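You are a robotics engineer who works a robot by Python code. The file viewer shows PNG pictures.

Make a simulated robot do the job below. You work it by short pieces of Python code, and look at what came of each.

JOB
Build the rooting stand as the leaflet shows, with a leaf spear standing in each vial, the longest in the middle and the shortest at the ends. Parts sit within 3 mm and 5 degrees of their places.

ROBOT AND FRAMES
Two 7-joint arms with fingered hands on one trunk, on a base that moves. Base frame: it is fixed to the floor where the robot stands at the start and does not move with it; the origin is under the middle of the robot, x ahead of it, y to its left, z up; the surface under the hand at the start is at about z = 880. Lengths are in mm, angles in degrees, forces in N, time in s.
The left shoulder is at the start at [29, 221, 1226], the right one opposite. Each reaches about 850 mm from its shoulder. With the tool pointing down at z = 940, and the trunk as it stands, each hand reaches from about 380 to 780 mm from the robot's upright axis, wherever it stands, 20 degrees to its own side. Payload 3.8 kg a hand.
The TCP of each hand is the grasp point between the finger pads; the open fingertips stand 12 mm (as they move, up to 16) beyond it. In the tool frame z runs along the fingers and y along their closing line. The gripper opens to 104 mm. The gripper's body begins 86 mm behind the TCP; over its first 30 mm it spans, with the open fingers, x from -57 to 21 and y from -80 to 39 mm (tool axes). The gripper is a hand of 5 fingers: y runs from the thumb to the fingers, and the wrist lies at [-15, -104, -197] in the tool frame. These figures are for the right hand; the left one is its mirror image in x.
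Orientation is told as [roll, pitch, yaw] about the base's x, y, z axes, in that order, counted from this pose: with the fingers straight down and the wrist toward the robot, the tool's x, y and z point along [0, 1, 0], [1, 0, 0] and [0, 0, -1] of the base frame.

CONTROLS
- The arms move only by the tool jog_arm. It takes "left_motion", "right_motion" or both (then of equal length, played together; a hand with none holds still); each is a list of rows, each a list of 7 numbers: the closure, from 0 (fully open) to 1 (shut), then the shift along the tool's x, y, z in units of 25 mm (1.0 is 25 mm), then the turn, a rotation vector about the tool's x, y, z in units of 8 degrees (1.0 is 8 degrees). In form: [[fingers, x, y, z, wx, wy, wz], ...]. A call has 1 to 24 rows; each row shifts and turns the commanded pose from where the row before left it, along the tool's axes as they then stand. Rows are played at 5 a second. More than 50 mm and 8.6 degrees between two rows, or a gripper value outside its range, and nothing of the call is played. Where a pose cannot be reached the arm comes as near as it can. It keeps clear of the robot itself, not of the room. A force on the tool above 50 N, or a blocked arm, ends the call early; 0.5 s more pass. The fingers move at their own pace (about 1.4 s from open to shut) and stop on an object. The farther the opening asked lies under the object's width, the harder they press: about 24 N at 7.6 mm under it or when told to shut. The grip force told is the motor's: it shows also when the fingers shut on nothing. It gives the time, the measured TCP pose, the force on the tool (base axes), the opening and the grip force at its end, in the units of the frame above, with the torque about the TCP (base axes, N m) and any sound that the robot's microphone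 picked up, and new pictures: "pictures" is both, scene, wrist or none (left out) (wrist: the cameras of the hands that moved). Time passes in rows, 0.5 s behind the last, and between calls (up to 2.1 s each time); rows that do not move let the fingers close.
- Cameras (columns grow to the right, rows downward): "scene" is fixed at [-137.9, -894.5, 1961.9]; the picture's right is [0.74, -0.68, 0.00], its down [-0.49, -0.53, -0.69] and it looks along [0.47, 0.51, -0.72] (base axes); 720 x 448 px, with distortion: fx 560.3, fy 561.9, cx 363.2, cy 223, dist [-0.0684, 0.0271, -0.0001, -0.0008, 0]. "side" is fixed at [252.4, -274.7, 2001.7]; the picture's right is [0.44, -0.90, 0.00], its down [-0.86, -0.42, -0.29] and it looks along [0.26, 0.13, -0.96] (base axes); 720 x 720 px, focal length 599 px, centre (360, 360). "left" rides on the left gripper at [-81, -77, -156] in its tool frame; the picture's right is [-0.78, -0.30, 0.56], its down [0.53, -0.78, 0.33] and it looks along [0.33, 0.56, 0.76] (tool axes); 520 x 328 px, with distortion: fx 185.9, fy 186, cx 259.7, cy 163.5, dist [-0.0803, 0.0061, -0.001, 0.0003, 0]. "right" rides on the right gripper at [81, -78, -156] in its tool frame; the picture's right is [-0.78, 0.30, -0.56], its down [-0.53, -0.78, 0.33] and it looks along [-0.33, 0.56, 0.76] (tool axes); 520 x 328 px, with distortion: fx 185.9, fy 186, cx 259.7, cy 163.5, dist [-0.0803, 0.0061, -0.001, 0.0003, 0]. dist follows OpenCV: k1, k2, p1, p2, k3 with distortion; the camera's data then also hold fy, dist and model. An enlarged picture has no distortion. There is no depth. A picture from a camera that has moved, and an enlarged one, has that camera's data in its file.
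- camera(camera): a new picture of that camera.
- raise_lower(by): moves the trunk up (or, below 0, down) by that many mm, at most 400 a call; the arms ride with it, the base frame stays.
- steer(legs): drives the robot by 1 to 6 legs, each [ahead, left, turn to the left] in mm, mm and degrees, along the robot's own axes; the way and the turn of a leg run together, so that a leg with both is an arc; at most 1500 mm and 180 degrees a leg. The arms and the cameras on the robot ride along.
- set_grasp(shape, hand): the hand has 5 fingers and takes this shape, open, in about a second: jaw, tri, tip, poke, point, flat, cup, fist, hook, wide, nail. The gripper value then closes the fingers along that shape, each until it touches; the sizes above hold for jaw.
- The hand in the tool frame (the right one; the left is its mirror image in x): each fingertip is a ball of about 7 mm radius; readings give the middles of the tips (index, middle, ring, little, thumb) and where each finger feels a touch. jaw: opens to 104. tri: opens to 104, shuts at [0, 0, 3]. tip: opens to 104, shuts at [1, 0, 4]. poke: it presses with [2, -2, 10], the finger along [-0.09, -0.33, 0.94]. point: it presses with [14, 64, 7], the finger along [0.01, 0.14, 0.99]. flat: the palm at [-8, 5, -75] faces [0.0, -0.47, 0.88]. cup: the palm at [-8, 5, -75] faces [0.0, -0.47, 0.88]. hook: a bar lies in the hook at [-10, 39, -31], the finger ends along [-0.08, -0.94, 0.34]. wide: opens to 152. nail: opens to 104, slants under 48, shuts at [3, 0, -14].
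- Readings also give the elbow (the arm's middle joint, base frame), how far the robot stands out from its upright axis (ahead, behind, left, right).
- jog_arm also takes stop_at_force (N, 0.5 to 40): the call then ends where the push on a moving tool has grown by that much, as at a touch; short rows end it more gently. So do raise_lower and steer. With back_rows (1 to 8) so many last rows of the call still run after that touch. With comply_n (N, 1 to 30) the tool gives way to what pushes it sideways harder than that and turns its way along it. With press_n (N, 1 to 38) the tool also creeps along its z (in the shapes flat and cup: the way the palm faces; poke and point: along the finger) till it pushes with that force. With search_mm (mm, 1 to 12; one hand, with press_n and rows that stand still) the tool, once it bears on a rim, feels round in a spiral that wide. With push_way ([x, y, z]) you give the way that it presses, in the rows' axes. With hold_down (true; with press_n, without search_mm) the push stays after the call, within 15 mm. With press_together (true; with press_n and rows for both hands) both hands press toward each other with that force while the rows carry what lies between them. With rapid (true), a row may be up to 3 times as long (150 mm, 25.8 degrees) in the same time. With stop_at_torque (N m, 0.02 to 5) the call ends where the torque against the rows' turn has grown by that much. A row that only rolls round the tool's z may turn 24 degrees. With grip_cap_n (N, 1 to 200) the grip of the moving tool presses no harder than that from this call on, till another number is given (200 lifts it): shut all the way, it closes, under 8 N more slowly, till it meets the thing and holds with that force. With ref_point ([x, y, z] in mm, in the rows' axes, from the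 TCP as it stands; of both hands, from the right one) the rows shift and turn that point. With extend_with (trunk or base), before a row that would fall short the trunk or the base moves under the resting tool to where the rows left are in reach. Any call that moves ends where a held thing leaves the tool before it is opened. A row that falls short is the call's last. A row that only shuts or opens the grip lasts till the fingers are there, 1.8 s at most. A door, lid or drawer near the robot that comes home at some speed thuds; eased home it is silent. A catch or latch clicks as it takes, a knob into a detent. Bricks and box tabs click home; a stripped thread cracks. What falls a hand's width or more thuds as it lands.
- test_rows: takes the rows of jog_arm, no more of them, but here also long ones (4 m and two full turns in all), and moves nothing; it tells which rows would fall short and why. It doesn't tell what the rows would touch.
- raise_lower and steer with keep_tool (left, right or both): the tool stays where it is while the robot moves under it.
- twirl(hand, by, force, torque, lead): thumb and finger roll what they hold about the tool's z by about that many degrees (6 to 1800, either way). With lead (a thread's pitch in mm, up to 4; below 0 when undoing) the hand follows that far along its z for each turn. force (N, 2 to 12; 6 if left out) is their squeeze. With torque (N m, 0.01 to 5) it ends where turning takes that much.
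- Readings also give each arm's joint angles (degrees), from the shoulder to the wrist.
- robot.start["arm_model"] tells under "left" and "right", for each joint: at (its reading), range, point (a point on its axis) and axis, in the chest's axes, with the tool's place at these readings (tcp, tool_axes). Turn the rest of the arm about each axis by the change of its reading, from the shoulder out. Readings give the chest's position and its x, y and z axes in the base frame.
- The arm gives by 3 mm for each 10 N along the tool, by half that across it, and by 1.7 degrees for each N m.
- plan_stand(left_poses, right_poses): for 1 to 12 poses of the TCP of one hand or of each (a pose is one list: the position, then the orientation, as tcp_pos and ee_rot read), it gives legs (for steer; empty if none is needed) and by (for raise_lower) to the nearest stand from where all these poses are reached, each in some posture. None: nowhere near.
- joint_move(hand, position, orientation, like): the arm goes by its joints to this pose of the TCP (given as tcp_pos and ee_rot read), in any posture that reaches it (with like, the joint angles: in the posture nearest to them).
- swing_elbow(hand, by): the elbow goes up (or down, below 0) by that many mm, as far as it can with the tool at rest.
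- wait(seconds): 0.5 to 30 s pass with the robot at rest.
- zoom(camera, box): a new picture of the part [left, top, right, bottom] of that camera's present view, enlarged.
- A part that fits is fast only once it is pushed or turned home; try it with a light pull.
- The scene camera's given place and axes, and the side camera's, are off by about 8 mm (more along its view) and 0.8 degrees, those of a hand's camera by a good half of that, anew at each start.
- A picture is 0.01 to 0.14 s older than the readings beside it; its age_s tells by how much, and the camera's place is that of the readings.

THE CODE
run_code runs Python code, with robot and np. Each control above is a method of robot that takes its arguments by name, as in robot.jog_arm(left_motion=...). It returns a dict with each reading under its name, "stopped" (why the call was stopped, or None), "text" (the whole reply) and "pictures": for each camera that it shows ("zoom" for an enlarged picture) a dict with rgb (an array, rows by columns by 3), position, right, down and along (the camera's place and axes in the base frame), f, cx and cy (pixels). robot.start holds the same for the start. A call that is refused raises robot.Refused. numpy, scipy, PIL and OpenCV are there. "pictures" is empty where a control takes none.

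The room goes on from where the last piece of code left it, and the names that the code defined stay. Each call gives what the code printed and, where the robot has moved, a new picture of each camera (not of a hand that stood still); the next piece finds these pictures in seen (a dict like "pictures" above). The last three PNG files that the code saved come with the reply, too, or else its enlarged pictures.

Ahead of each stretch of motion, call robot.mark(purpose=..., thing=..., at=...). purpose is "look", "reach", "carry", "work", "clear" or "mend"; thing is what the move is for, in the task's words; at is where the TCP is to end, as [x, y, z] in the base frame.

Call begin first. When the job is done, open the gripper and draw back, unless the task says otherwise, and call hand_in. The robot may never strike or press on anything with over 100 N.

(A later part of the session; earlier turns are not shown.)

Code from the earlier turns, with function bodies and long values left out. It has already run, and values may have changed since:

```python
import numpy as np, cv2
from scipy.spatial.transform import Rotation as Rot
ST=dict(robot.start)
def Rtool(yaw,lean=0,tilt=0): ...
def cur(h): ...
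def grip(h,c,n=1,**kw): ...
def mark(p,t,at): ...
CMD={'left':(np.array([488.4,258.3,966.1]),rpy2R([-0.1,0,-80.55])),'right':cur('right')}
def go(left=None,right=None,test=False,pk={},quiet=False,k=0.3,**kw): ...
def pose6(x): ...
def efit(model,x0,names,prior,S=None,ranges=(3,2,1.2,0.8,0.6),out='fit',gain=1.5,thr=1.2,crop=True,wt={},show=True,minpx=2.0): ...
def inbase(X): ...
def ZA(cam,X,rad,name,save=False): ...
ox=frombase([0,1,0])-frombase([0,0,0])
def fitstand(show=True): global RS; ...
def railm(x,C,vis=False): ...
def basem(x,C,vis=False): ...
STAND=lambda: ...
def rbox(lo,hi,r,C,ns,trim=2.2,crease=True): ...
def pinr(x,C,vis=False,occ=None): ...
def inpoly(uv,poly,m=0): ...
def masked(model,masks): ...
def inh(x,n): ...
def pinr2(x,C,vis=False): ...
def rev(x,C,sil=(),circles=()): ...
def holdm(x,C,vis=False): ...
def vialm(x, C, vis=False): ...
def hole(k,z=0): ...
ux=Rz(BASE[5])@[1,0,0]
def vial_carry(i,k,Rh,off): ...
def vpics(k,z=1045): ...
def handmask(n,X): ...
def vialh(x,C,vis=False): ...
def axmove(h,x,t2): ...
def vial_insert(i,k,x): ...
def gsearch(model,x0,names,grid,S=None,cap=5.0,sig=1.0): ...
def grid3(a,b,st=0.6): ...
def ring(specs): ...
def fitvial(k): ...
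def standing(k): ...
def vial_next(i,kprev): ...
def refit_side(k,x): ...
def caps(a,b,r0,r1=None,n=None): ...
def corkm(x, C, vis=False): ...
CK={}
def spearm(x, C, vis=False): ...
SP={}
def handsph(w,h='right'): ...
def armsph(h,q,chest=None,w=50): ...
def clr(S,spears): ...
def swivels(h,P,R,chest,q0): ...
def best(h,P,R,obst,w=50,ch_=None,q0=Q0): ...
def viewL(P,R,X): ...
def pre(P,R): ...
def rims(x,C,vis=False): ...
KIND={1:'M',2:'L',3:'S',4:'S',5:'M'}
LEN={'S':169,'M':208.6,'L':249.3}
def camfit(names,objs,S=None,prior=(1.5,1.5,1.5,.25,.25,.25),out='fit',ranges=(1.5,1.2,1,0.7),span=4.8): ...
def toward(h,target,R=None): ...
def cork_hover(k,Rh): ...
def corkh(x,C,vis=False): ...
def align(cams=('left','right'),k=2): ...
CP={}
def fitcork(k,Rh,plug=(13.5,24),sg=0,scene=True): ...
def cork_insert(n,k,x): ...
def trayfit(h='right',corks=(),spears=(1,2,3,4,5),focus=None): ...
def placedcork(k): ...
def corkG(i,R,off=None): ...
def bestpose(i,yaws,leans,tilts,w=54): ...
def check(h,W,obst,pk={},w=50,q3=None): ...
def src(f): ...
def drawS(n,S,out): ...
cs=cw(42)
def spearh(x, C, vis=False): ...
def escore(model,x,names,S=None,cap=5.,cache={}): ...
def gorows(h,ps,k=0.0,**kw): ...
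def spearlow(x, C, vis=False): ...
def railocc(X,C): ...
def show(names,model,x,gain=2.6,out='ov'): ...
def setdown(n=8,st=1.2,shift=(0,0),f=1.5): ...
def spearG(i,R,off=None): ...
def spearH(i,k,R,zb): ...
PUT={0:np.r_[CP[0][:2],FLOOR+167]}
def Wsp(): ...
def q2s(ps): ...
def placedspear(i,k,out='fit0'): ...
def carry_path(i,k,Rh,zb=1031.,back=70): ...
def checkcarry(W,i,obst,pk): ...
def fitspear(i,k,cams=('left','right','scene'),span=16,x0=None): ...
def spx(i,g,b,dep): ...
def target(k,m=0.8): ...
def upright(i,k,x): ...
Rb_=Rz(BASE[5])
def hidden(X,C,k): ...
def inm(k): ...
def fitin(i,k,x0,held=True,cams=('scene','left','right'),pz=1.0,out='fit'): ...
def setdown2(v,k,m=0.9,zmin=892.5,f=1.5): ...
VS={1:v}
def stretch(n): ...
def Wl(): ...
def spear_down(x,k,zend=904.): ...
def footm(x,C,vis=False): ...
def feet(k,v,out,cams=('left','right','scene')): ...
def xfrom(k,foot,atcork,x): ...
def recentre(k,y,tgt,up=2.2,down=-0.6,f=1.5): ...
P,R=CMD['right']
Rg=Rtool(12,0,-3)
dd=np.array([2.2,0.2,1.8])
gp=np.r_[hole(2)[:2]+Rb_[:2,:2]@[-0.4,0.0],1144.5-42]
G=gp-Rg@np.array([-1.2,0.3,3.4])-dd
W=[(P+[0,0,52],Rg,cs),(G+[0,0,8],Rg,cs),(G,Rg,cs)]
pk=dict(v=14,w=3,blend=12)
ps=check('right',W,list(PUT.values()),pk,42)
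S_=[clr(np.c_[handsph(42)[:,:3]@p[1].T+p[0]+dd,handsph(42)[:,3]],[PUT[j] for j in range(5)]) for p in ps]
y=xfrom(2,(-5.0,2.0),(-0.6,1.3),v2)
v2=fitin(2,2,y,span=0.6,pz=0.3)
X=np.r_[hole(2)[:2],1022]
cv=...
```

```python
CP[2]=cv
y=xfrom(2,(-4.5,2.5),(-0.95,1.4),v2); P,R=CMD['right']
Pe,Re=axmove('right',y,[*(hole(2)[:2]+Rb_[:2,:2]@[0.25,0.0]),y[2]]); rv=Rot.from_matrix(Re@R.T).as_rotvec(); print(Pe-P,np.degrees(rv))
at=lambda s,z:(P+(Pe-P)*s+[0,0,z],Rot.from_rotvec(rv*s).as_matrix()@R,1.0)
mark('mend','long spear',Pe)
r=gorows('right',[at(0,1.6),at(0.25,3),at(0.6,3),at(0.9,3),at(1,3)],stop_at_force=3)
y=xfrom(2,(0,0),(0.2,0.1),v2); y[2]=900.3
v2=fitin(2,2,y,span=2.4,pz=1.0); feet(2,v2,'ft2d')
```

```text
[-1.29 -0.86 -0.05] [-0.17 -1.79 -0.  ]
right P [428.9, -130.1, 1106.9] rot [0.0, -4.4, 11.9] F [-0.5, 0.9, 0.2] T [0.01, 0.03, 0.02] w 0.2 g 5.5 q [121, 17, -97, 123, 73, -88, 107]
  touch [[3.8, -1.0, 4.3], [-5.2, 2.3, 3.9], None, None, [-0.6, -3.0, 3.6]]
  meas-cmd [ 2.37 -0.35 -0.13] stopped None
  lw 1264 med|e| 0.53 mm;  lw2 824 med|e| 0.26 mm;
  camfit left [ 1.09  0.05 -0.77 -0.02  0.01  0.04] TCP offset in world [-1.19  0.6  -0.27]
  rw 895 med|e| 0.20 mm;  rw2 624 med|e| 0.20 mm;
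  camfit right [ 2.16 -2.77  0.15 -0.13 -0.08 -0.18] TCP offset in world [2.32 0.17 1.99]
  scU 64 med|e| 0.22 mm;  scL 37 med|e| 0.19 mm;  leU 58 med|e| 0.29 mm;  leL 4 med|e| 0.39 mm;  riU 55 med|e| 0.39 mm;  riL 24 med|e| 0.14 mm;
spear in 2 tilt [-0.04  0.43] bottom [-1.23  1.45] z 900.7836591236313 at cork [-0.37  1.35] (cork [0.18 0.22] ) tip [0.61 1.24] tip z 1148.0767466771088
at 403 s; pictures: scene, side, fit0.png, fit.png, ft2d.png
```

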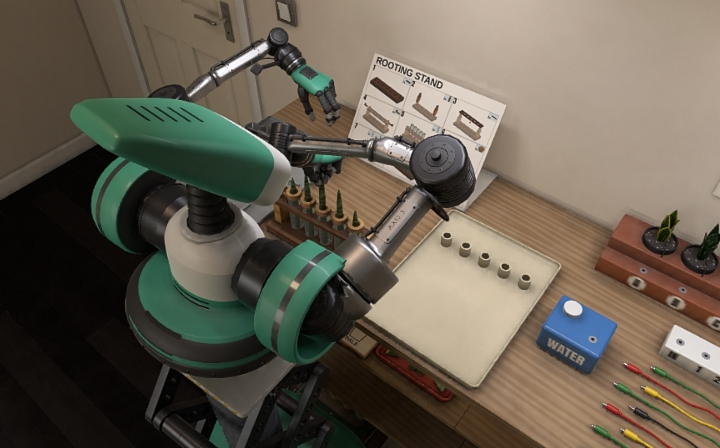

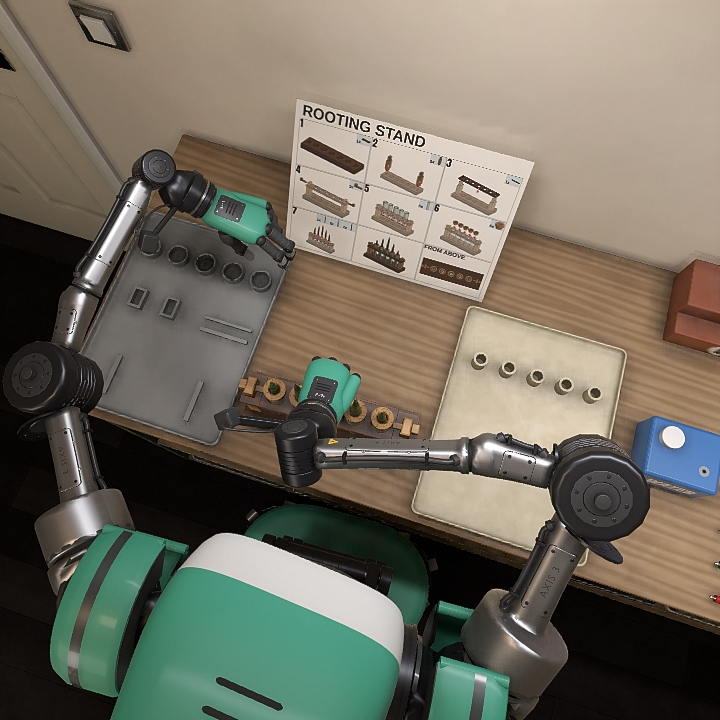

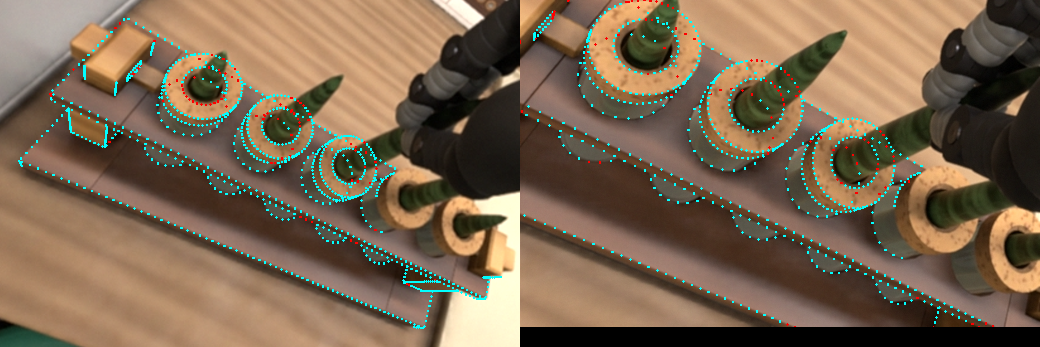

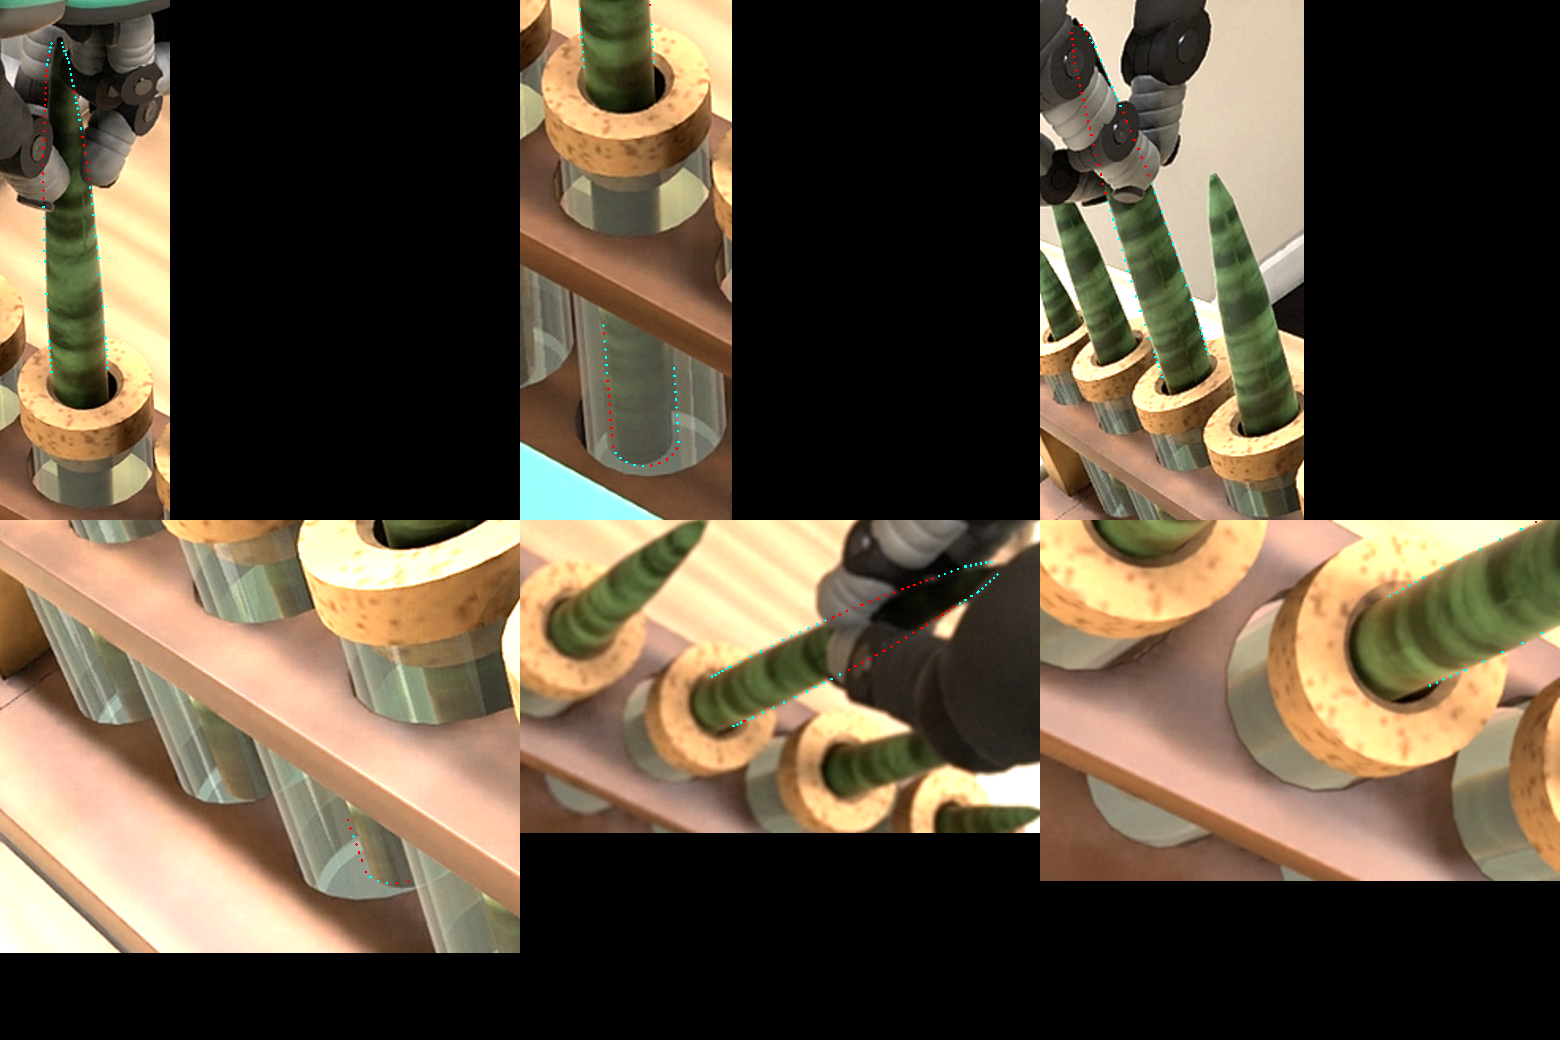

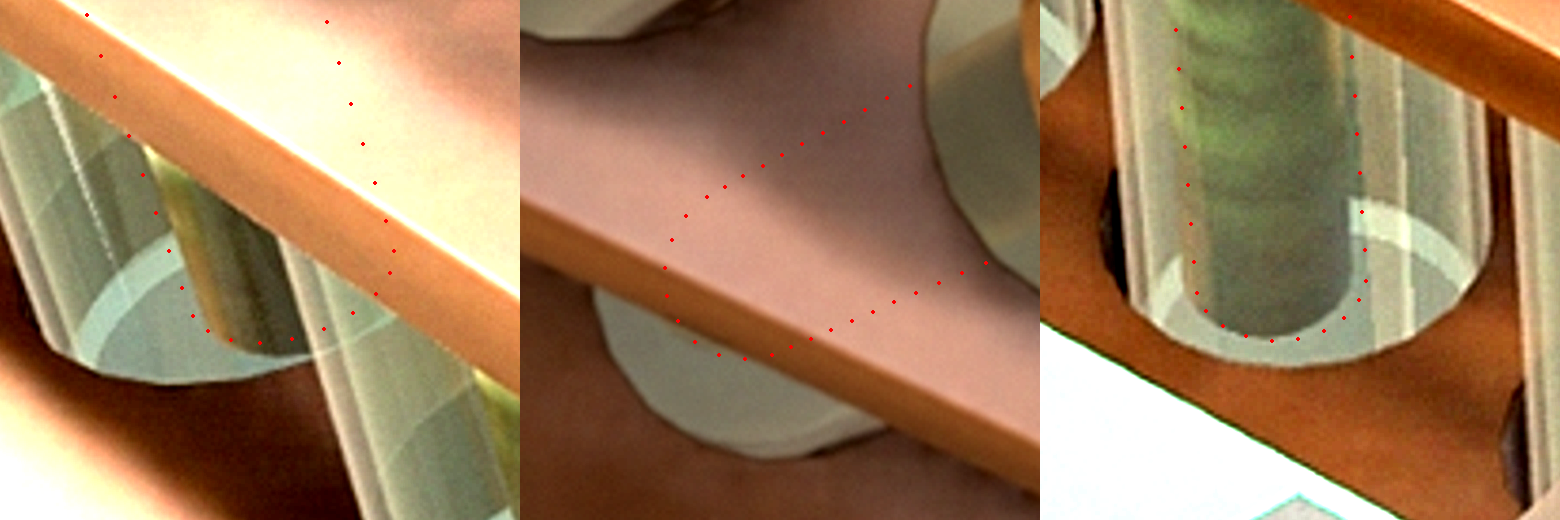

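```python
y=xfrom(2,(-1.6,2.8),(-0.4,1.4),v2); y[2]=900.5
v2=fitin(2,2,y,span=0.01,pz=0.5,out=None); feet(2,v2,'ft2e')
```

```text
lw 1255 med|e| 0.53 mm;  lw2 820 med|e| 0.26 mm;
  camfit left [ 1.08  0.03 -0.84 -0.02  0.01  0.04] TCP offset in world [-1.21  0.64 -0.21]
  rw 899 med|e| 0.20 mm;  rw2 641 med|e| 0.21 mm;
  camfit right [ 2.03 -2.85  0.12 -0.15 -0.05 -0.19] TCP offset in world [2.28 0.19 2.02]
  scU 68 med|e| 0.15 mm;  scL 45 med|e| 0.10 mm;  leU 54 med|e| 0.28 mm;  leL 9 med|e| 0.07 mm;  riU 55 med|e| 0.20 mm;  riL 23 med|e| 0.16 mm;
spear in 2 tilt [0.65 0.55] bottom [-1.33  3.21] z 900.5027822212462 at cork [-0.51  1.69] (cork [0.18 0.22] ) tip [ 0.42 -0.03] tip z 1147.7754395339746
at 403 s; pictures: fit0.png, ft2e.png
```

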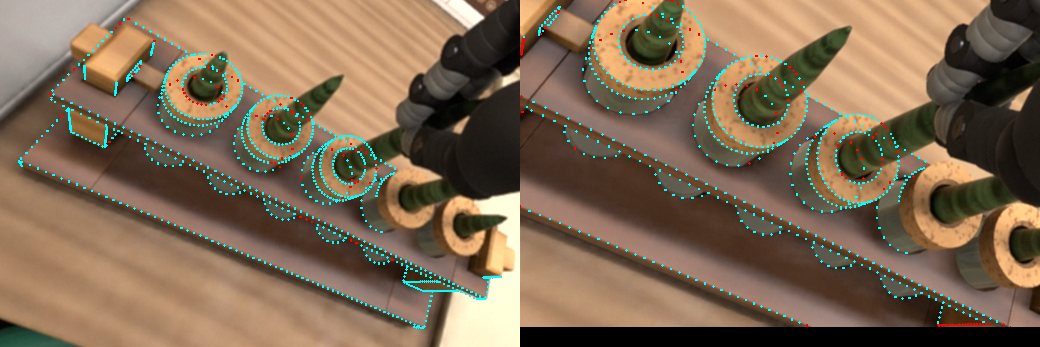

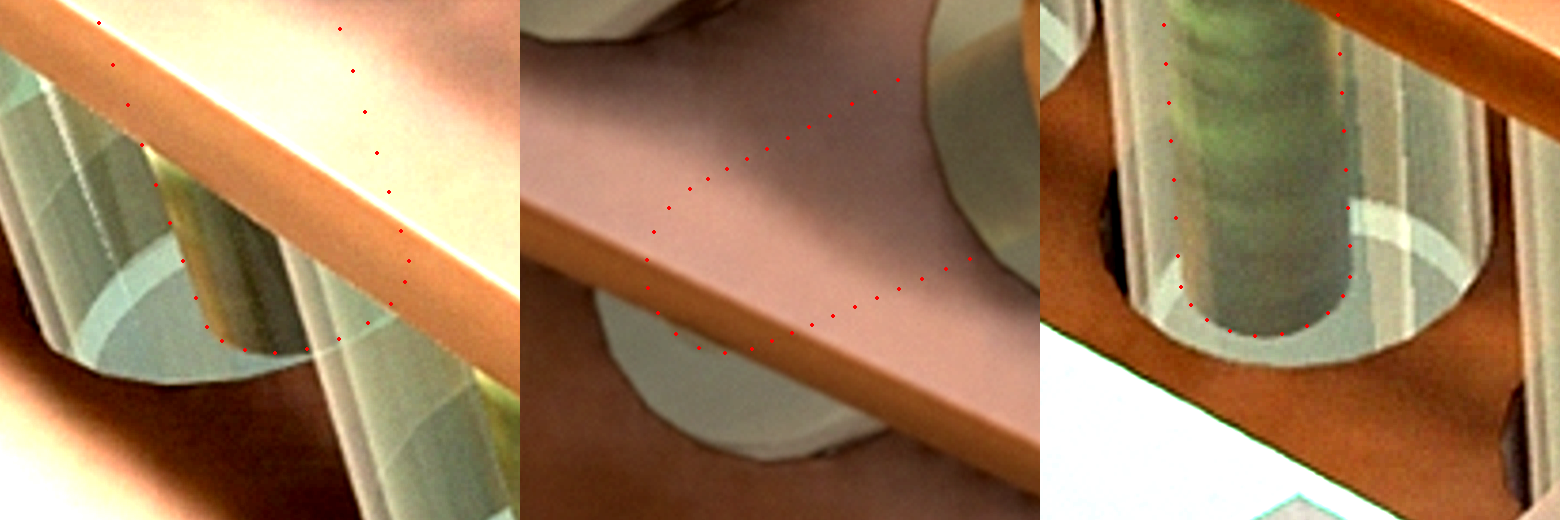

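```python
P,R=CMD['right']; y=v2.copy()
Pe,Re=axmove('right',y,[*(hole(2)[:2]+Rb_[:2,:2]@[0.25,-0.2]),y[2]]); rv=Rot.from_matrix(Re@R.T).as_rotvec()*1.15; print(Pe-P,np.degrees(rv))
at=lambda s,z:(P+(Pe-P)*s+[0,0,z],Rot.from_rotvec(rv*s).as_matrix()@R,1.0)
mark('mend','long spear',Pe-[0,0,3.2])
r=gorows('right',[at(0.5,0),at(1,-0.3),at(1,-0.9),at(1,-1.6),at(1,-2.3),at(1,-3.0),at(1,-3.6),at(1,-4.1)],stop_at_force=1.4)
y=xfrom(2,(0.2,0),(0.2,0.1),v2)
v2=fitin(2,2,y,span=1.2,pz=0.3); feet(2,v2,'ft2f')
```

```text
[ 0.25 -0.67 -0.01] [-0.75 -0.63  0.  ]
STOPPED: stopped in row 8 (right hand): the force on the tool changed by as much as was asked; the commanded pose now lies on the row's line, as far along as the tool got
right P [427.8, -129.4, 1104.4] rot [-0.8, -5.1, 11.9] F [-0.5, -0.7, 2.2] T [0.03, 0.01, 0.0] w 0.2 g 6.0 q [121, 17, -97, 124, 72, -89, 107]
  touch [[4.0, 0.3, 4.4], [-5.9, 1.8, 4.1], None, None, [-0.9, -2.3, 3.7]]
  extra {'stopped in row 8 (right hand)': "the force on the tool changed by as much as was asked; the commanded pose now lies on the row's line, as far along as the tool got"}
  meas-cmd [1.01 1.01 1.48] stopped stopped in row 8 (right hand): the force on the tool changed by as much as was asked; the commanded pose now lies on the row's line, as far along as the tool got
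  lw 1255 med|e| 0.55 mm;  lw2 814 med|e| 0.25 mm;
  camfit left [ 1.3  -0.28 -0.96 -0.01 -0.06  0.12] TCP offset in world [-1.35  0.44  0.07]
  rw 909 med|e| 0.20 mm;  rw2 629 med|e| 0.11 mm;
  camfit right [ 2.16 -1.82  0.98 -0.27 -0.18 -0.13] TCP offset in world [ 1.75 -0.69  0.72]
  scU 57 med|e| 0.21 mm;  scL 47 med|e| 0.14 mm;  leU 45 med|e| 0.47 mm;  leL 8 med|e| 0.36 mm;  riU 53 med|e| 0.51 mm;  riL 21 med|e| 0.12 mm;
spear in 2 tilt [0.15 0.17] bottom [0.19 0.41] z 898.7704848441604 at cork [0.47 0.04] (cork [0.18 0.22] ) tip [ 0.77 -0.37] tip z 1146.0685693842663
at 405 s; pictures: scene, right, side, fit0.png, fit.png, ft2f.png
```

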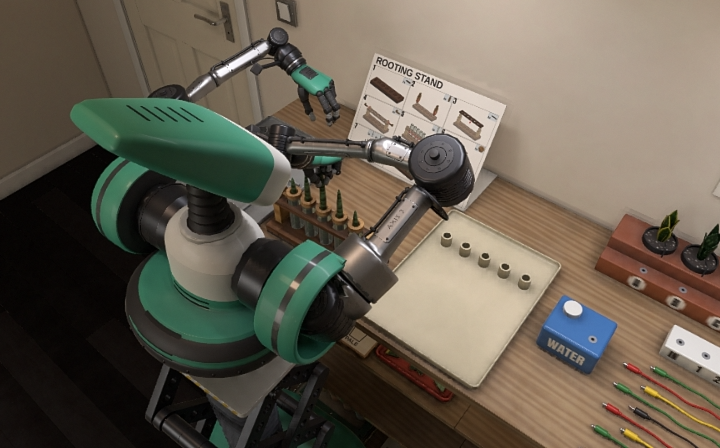

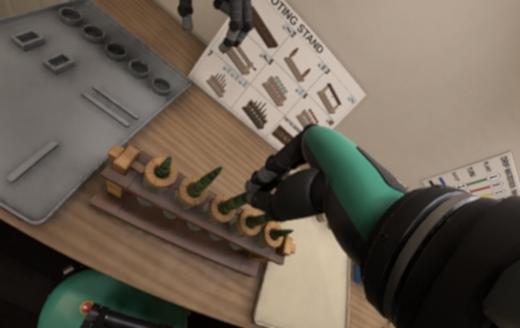

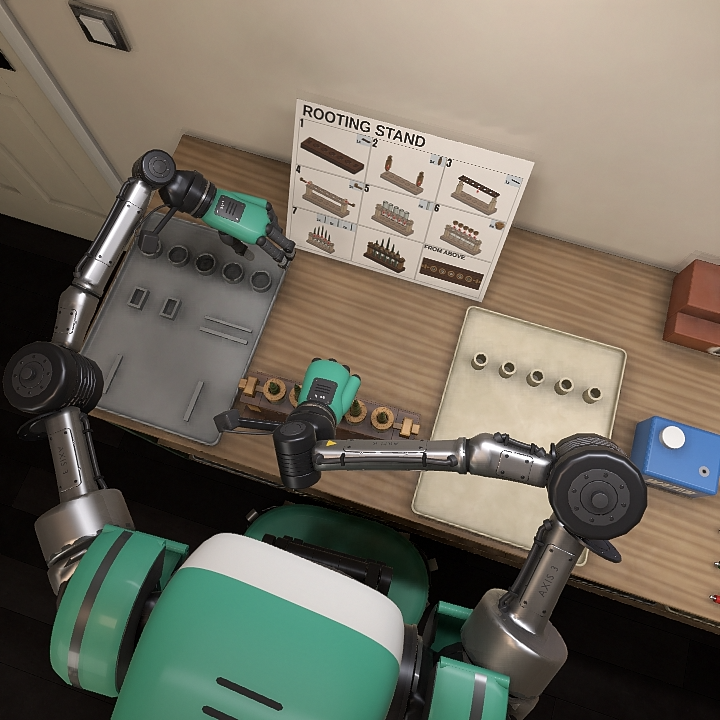

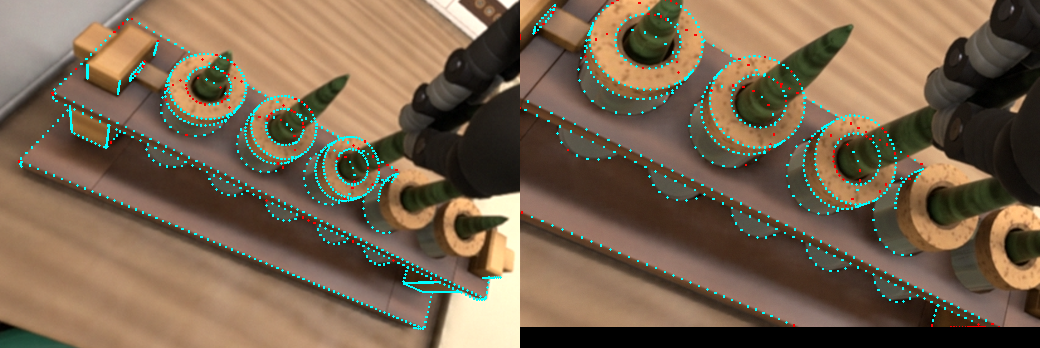

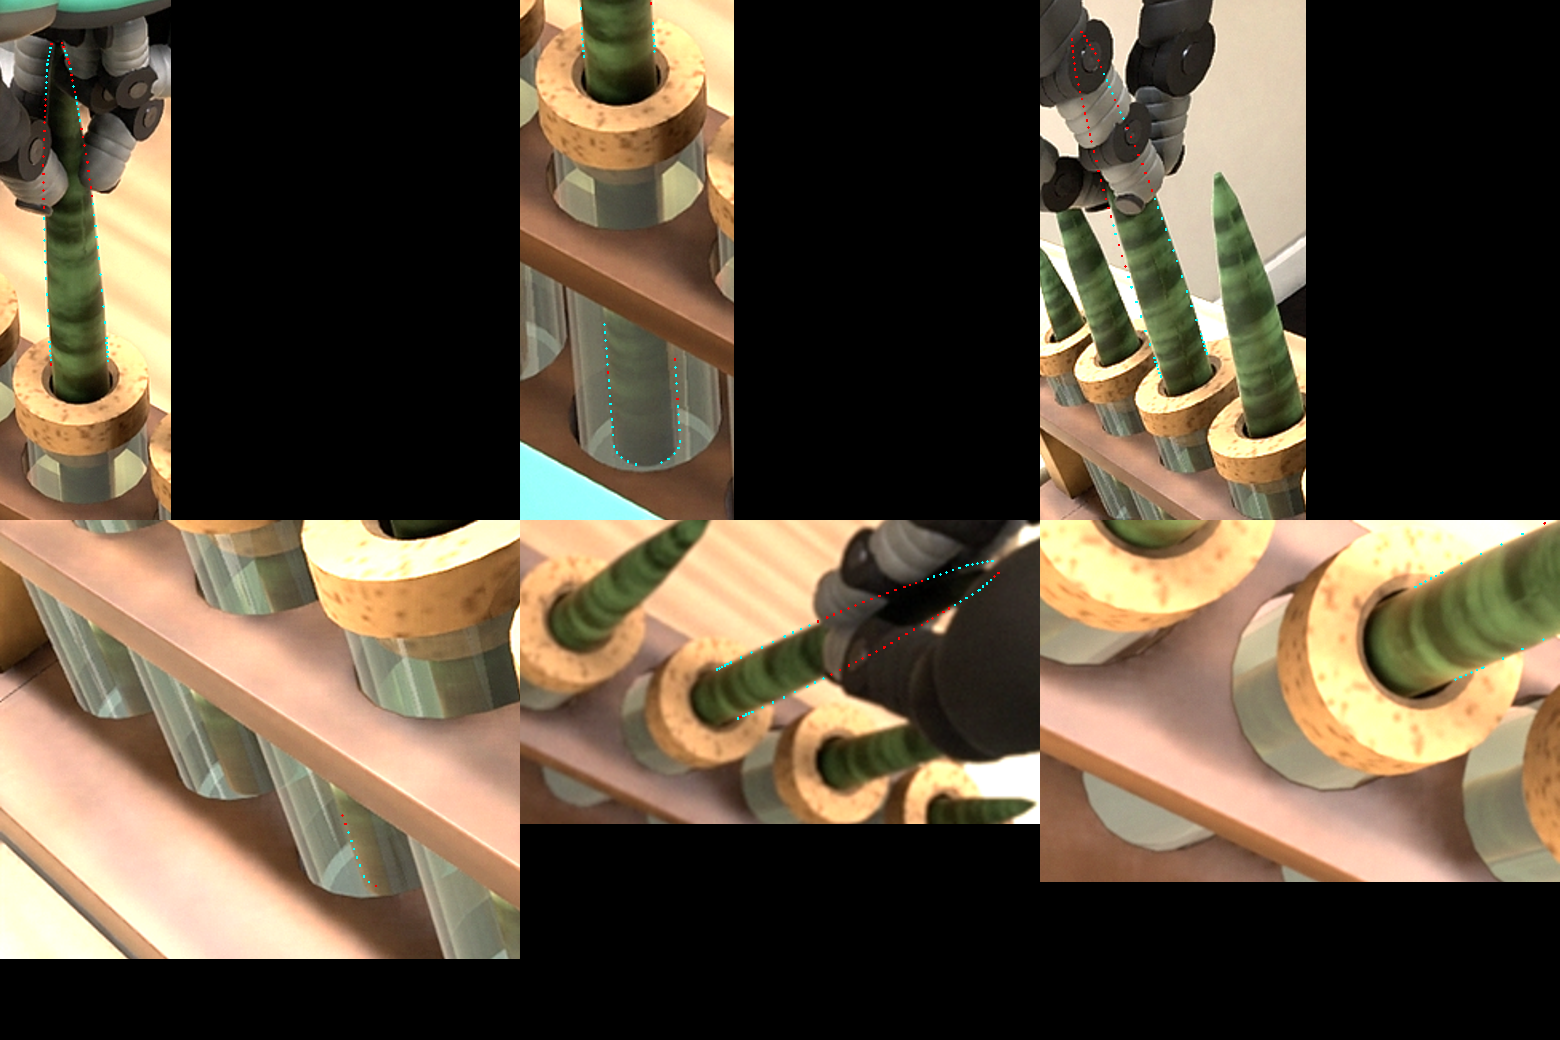

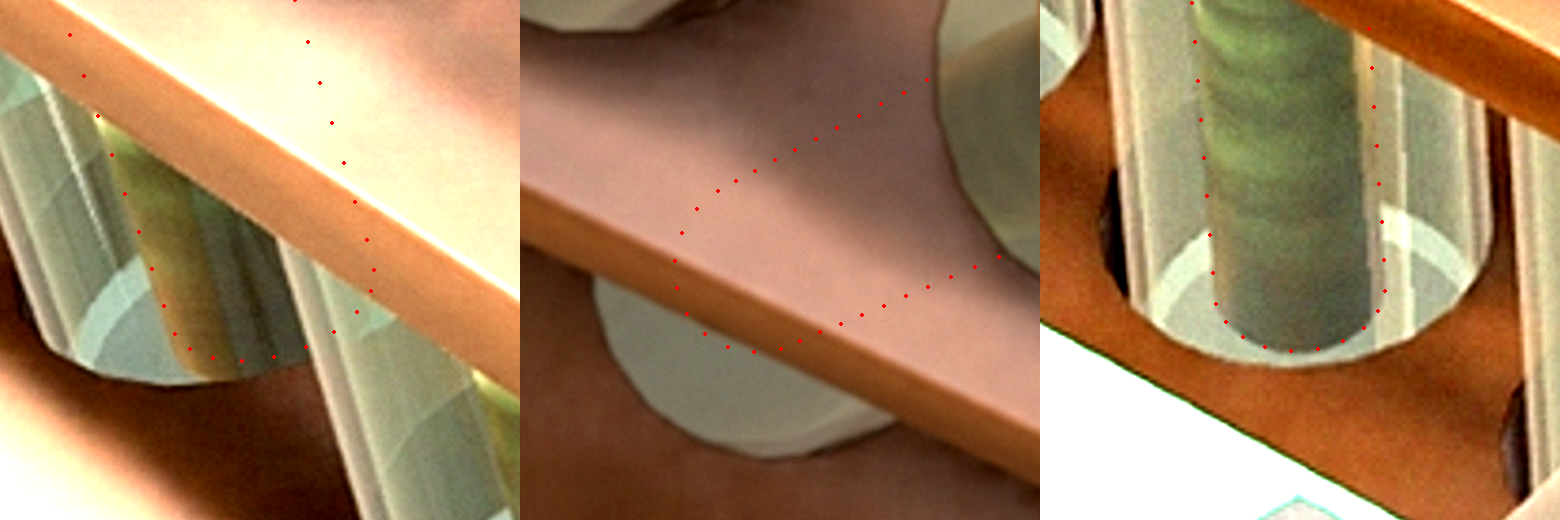

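```python
VS[2]=xfrom(2,(1.2,1.2),(0.8,0.8),v2); P,R=CMD['right']; E=np.array([590,-385,1185.])
mark('clear','long spear',E); grip('right',cs); P,R=CMD['right']
W=[(P+[0,0,76],R,cs),(P+ux*25-ox*60+[0,0,90],R,cs),(E,Rtool(22,0,0),0.0)]; pk=dict(v=28,w=5,blend=18)
ps=check('right',W,list(PUT.values()),pk,50)
r=go(right=W,pk=pk,k=0.2)
VS[0]=xfrom(0,(2.3,-0.2),(2.3,0),np.r_[0,0,0,0,0,167,SP[3][6:]])
IDX={0:3,1:5,2:2,3:1,4:4}
for j in range(5):
    X=np.r_[CP[j][:2],1022]; ZA('side',X,50,'ss'); ZA('scene',X,50,'cs')
    cv=efit(corkm,[*X,0,0,*CK[1][5:]],['ss','cs'],[2,2,2,2,2,0,0,0,0,0,0],S=caps(X+[0,0,3],X+[0,0,LEN[KIND[IDX[j]]]-130],8.3),ranges=(1.5,1.2,.8,.5),out=None,show=False); CP[j]=cv; print('cork',j,inbase(cv[:3])-inbase(hole(j)),cv[3:5])
for j in range(5):
    VS[j][2]=897.4; VS[j]=fitin(IDX[j],j,VS[j],held=False,cams=('scene','side','left'),pz=0.3,span=0.6,out='fitS%d'%j if j in(0,2,3) else None)
```

```text
right P [427.8, -129.5, 1103.9] rot [-0.8, -5.1, 11.9] F [-0.04, -0.17, 0.5] T [0.0, -0.02, -0.03] w 41.0 g 0.0 q [121, 17, -97, 124, 72, -89, 107]
check: 16 rows, joint margin 18, error 0.0, max q2 68, clearance [14, 18, 24, 36, 48, 68, 85, 99, 118, 139, 155, 175, 196, 213, 225, 231]
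right P [590.2, -385.2, 1185.6] rot [0.0, -0.3, 22.3] F [0.6, -0.1, 0.5] T [-0.02, 0.02, 0.0] w 102.3 g 0.1 q [118, 69, -90, 116, 85, -77, 39]
  meas-cmd [ 0.2 -0.2  0.6]
cork 0 [  1.63  -0.08 113.62] [ 0.16 -0.1 ]
cork 1 [  1.52   0.9  113.55] [ 0.24 -0.01]
cork 2 [  0.45  -0.18 113.59] [ 0.24 -0.02]
cork 3 [  1.13  -1.05 113.46] [ 0.1 -0.2]
cork 4 [  1.29  -0.73 113.5 ] [ 0.14 -0.27]
  lw 1254 med|e| 0.29 mm;  lw2 851 med|e| 0.13 mm;
  camfit left [ 0.14 -0.36 -0.65 -0.08  0.13  0.03] TCP offset in world [-0.79  0.38  0.16]
  scU 55 med|e| 0.19 mm;  scL 47 med|e| 0.12 mm;  siU 47 med|e| 0.18 mm;  leU 48 med|e| 0.09 mm;  leL 14 med|e| 0.07 mm;
spear in 0 tilt [-0.31  0.15] bottom [ 2.08 -0.46] z 898.7668409227339 at cork [2.51 0.1 ] (cork [ 1.63 -0.08] ) tip [2.7  0.34] tip z 1065.7637561306353
  lw 1258 med|e| 0.29 mm;  lw2 841 med|e| 0.13 mm;
  camfit left [-0.13 -0.4  -0.72 -0.09  0.16  0.04] TCP offset in world [-0.7   0.44  0.29]
  scU 72 med|e| 0.17 mm;  scL 37 med|e| 0.18 mm;  siU 71 med|e| 0.17 mm;  leU 72 med|e| 0.16 mm;  leL 11 med|e| 0.08 mm;
spear in 1 tilt [-0.36  0.12] bottom [-0.1  -0.58] z 897.8277642674983 at cork [0.3 0.1] (cork [1.52 0.9 ] ) tip [0.6  0.62] tip z 1104.4231069965022
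  lw 1259 med|e| 0.29 mm;  lw2 848 med|e| 0.13 mm;
  camfit left [-0.09 -0.31 -0.76 -0.08  0.15  0.02] TCP offset in world [-0.7   0.52  0.26]
  scU 96 med|e| 0.10 mm;  scL 41 med|e| 0.11 mm;  siU 93 med|e| 0.08 mm;  leU 96 med|e| 0.15 mm;  leL 9 med|e| 0.02 mm;
spear in 2 tilt [-0.02 -0.01] bottom [0.61 1.41] z 896.8044432365085 at cork [0.6  1.46] (cork [ 0.45 -0.18] ) tip [0.59 1.52] tip z 1144.1044158745892
  lw 1252 med|e| 0.29 mm;  lw2 846 med|e| 0.13 mm;
  camfit left [-0.09 -0.32 -0.77 -0.09  0.15  0.02] TCP offset in world [-0.71  0.53  0.26]
  scU 72 med|e| 0.09 mm;  scL 38 med|e| 0.09 mm;  siU 72 med|e| 0.14 mm;  leU 72 med|e| 0.01 mm;  leL 9 med|e| 0.08 mm;
spear in 3 tilt [-0.14  0.05] bottom [ 0.64 -2.48] z 897.8379874280726 at cork [ 0.8  -2.22] (cork [ 1.13 -1.05] ) tip [ 0.92 -2.01] tip z 1104.4372715234804
  lw 1264 med|e| 0.29 mm;  lw2 849 med|e| 0.13 mm;
  camfit left [-0.07 -0.33 -0.73 -0.08  0.15  0.02] TCP offset in world [-0.71  0.48  0.24]
  scU 57 med|e| 0.10 mm;  scL 47 med|e| 0.10 mm;  siU 48 med|e| 0.18 mm;  leU 48 med|e| 0.09 mm;  leL 9 med|e| 0.41 mm;
spear in 4 tilt [-0.51  0.31] bottom [-0.12 -0.88] z 898.4803940953136 at cork [0.71 0.01] (cork [ 1.29 -0.73] ) tip [1.07 0.38] tip z 1065.4713798726286
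at 411 s; pictures: scene, right, side, fitS0.png, fitS2.png, fitS3.png
```

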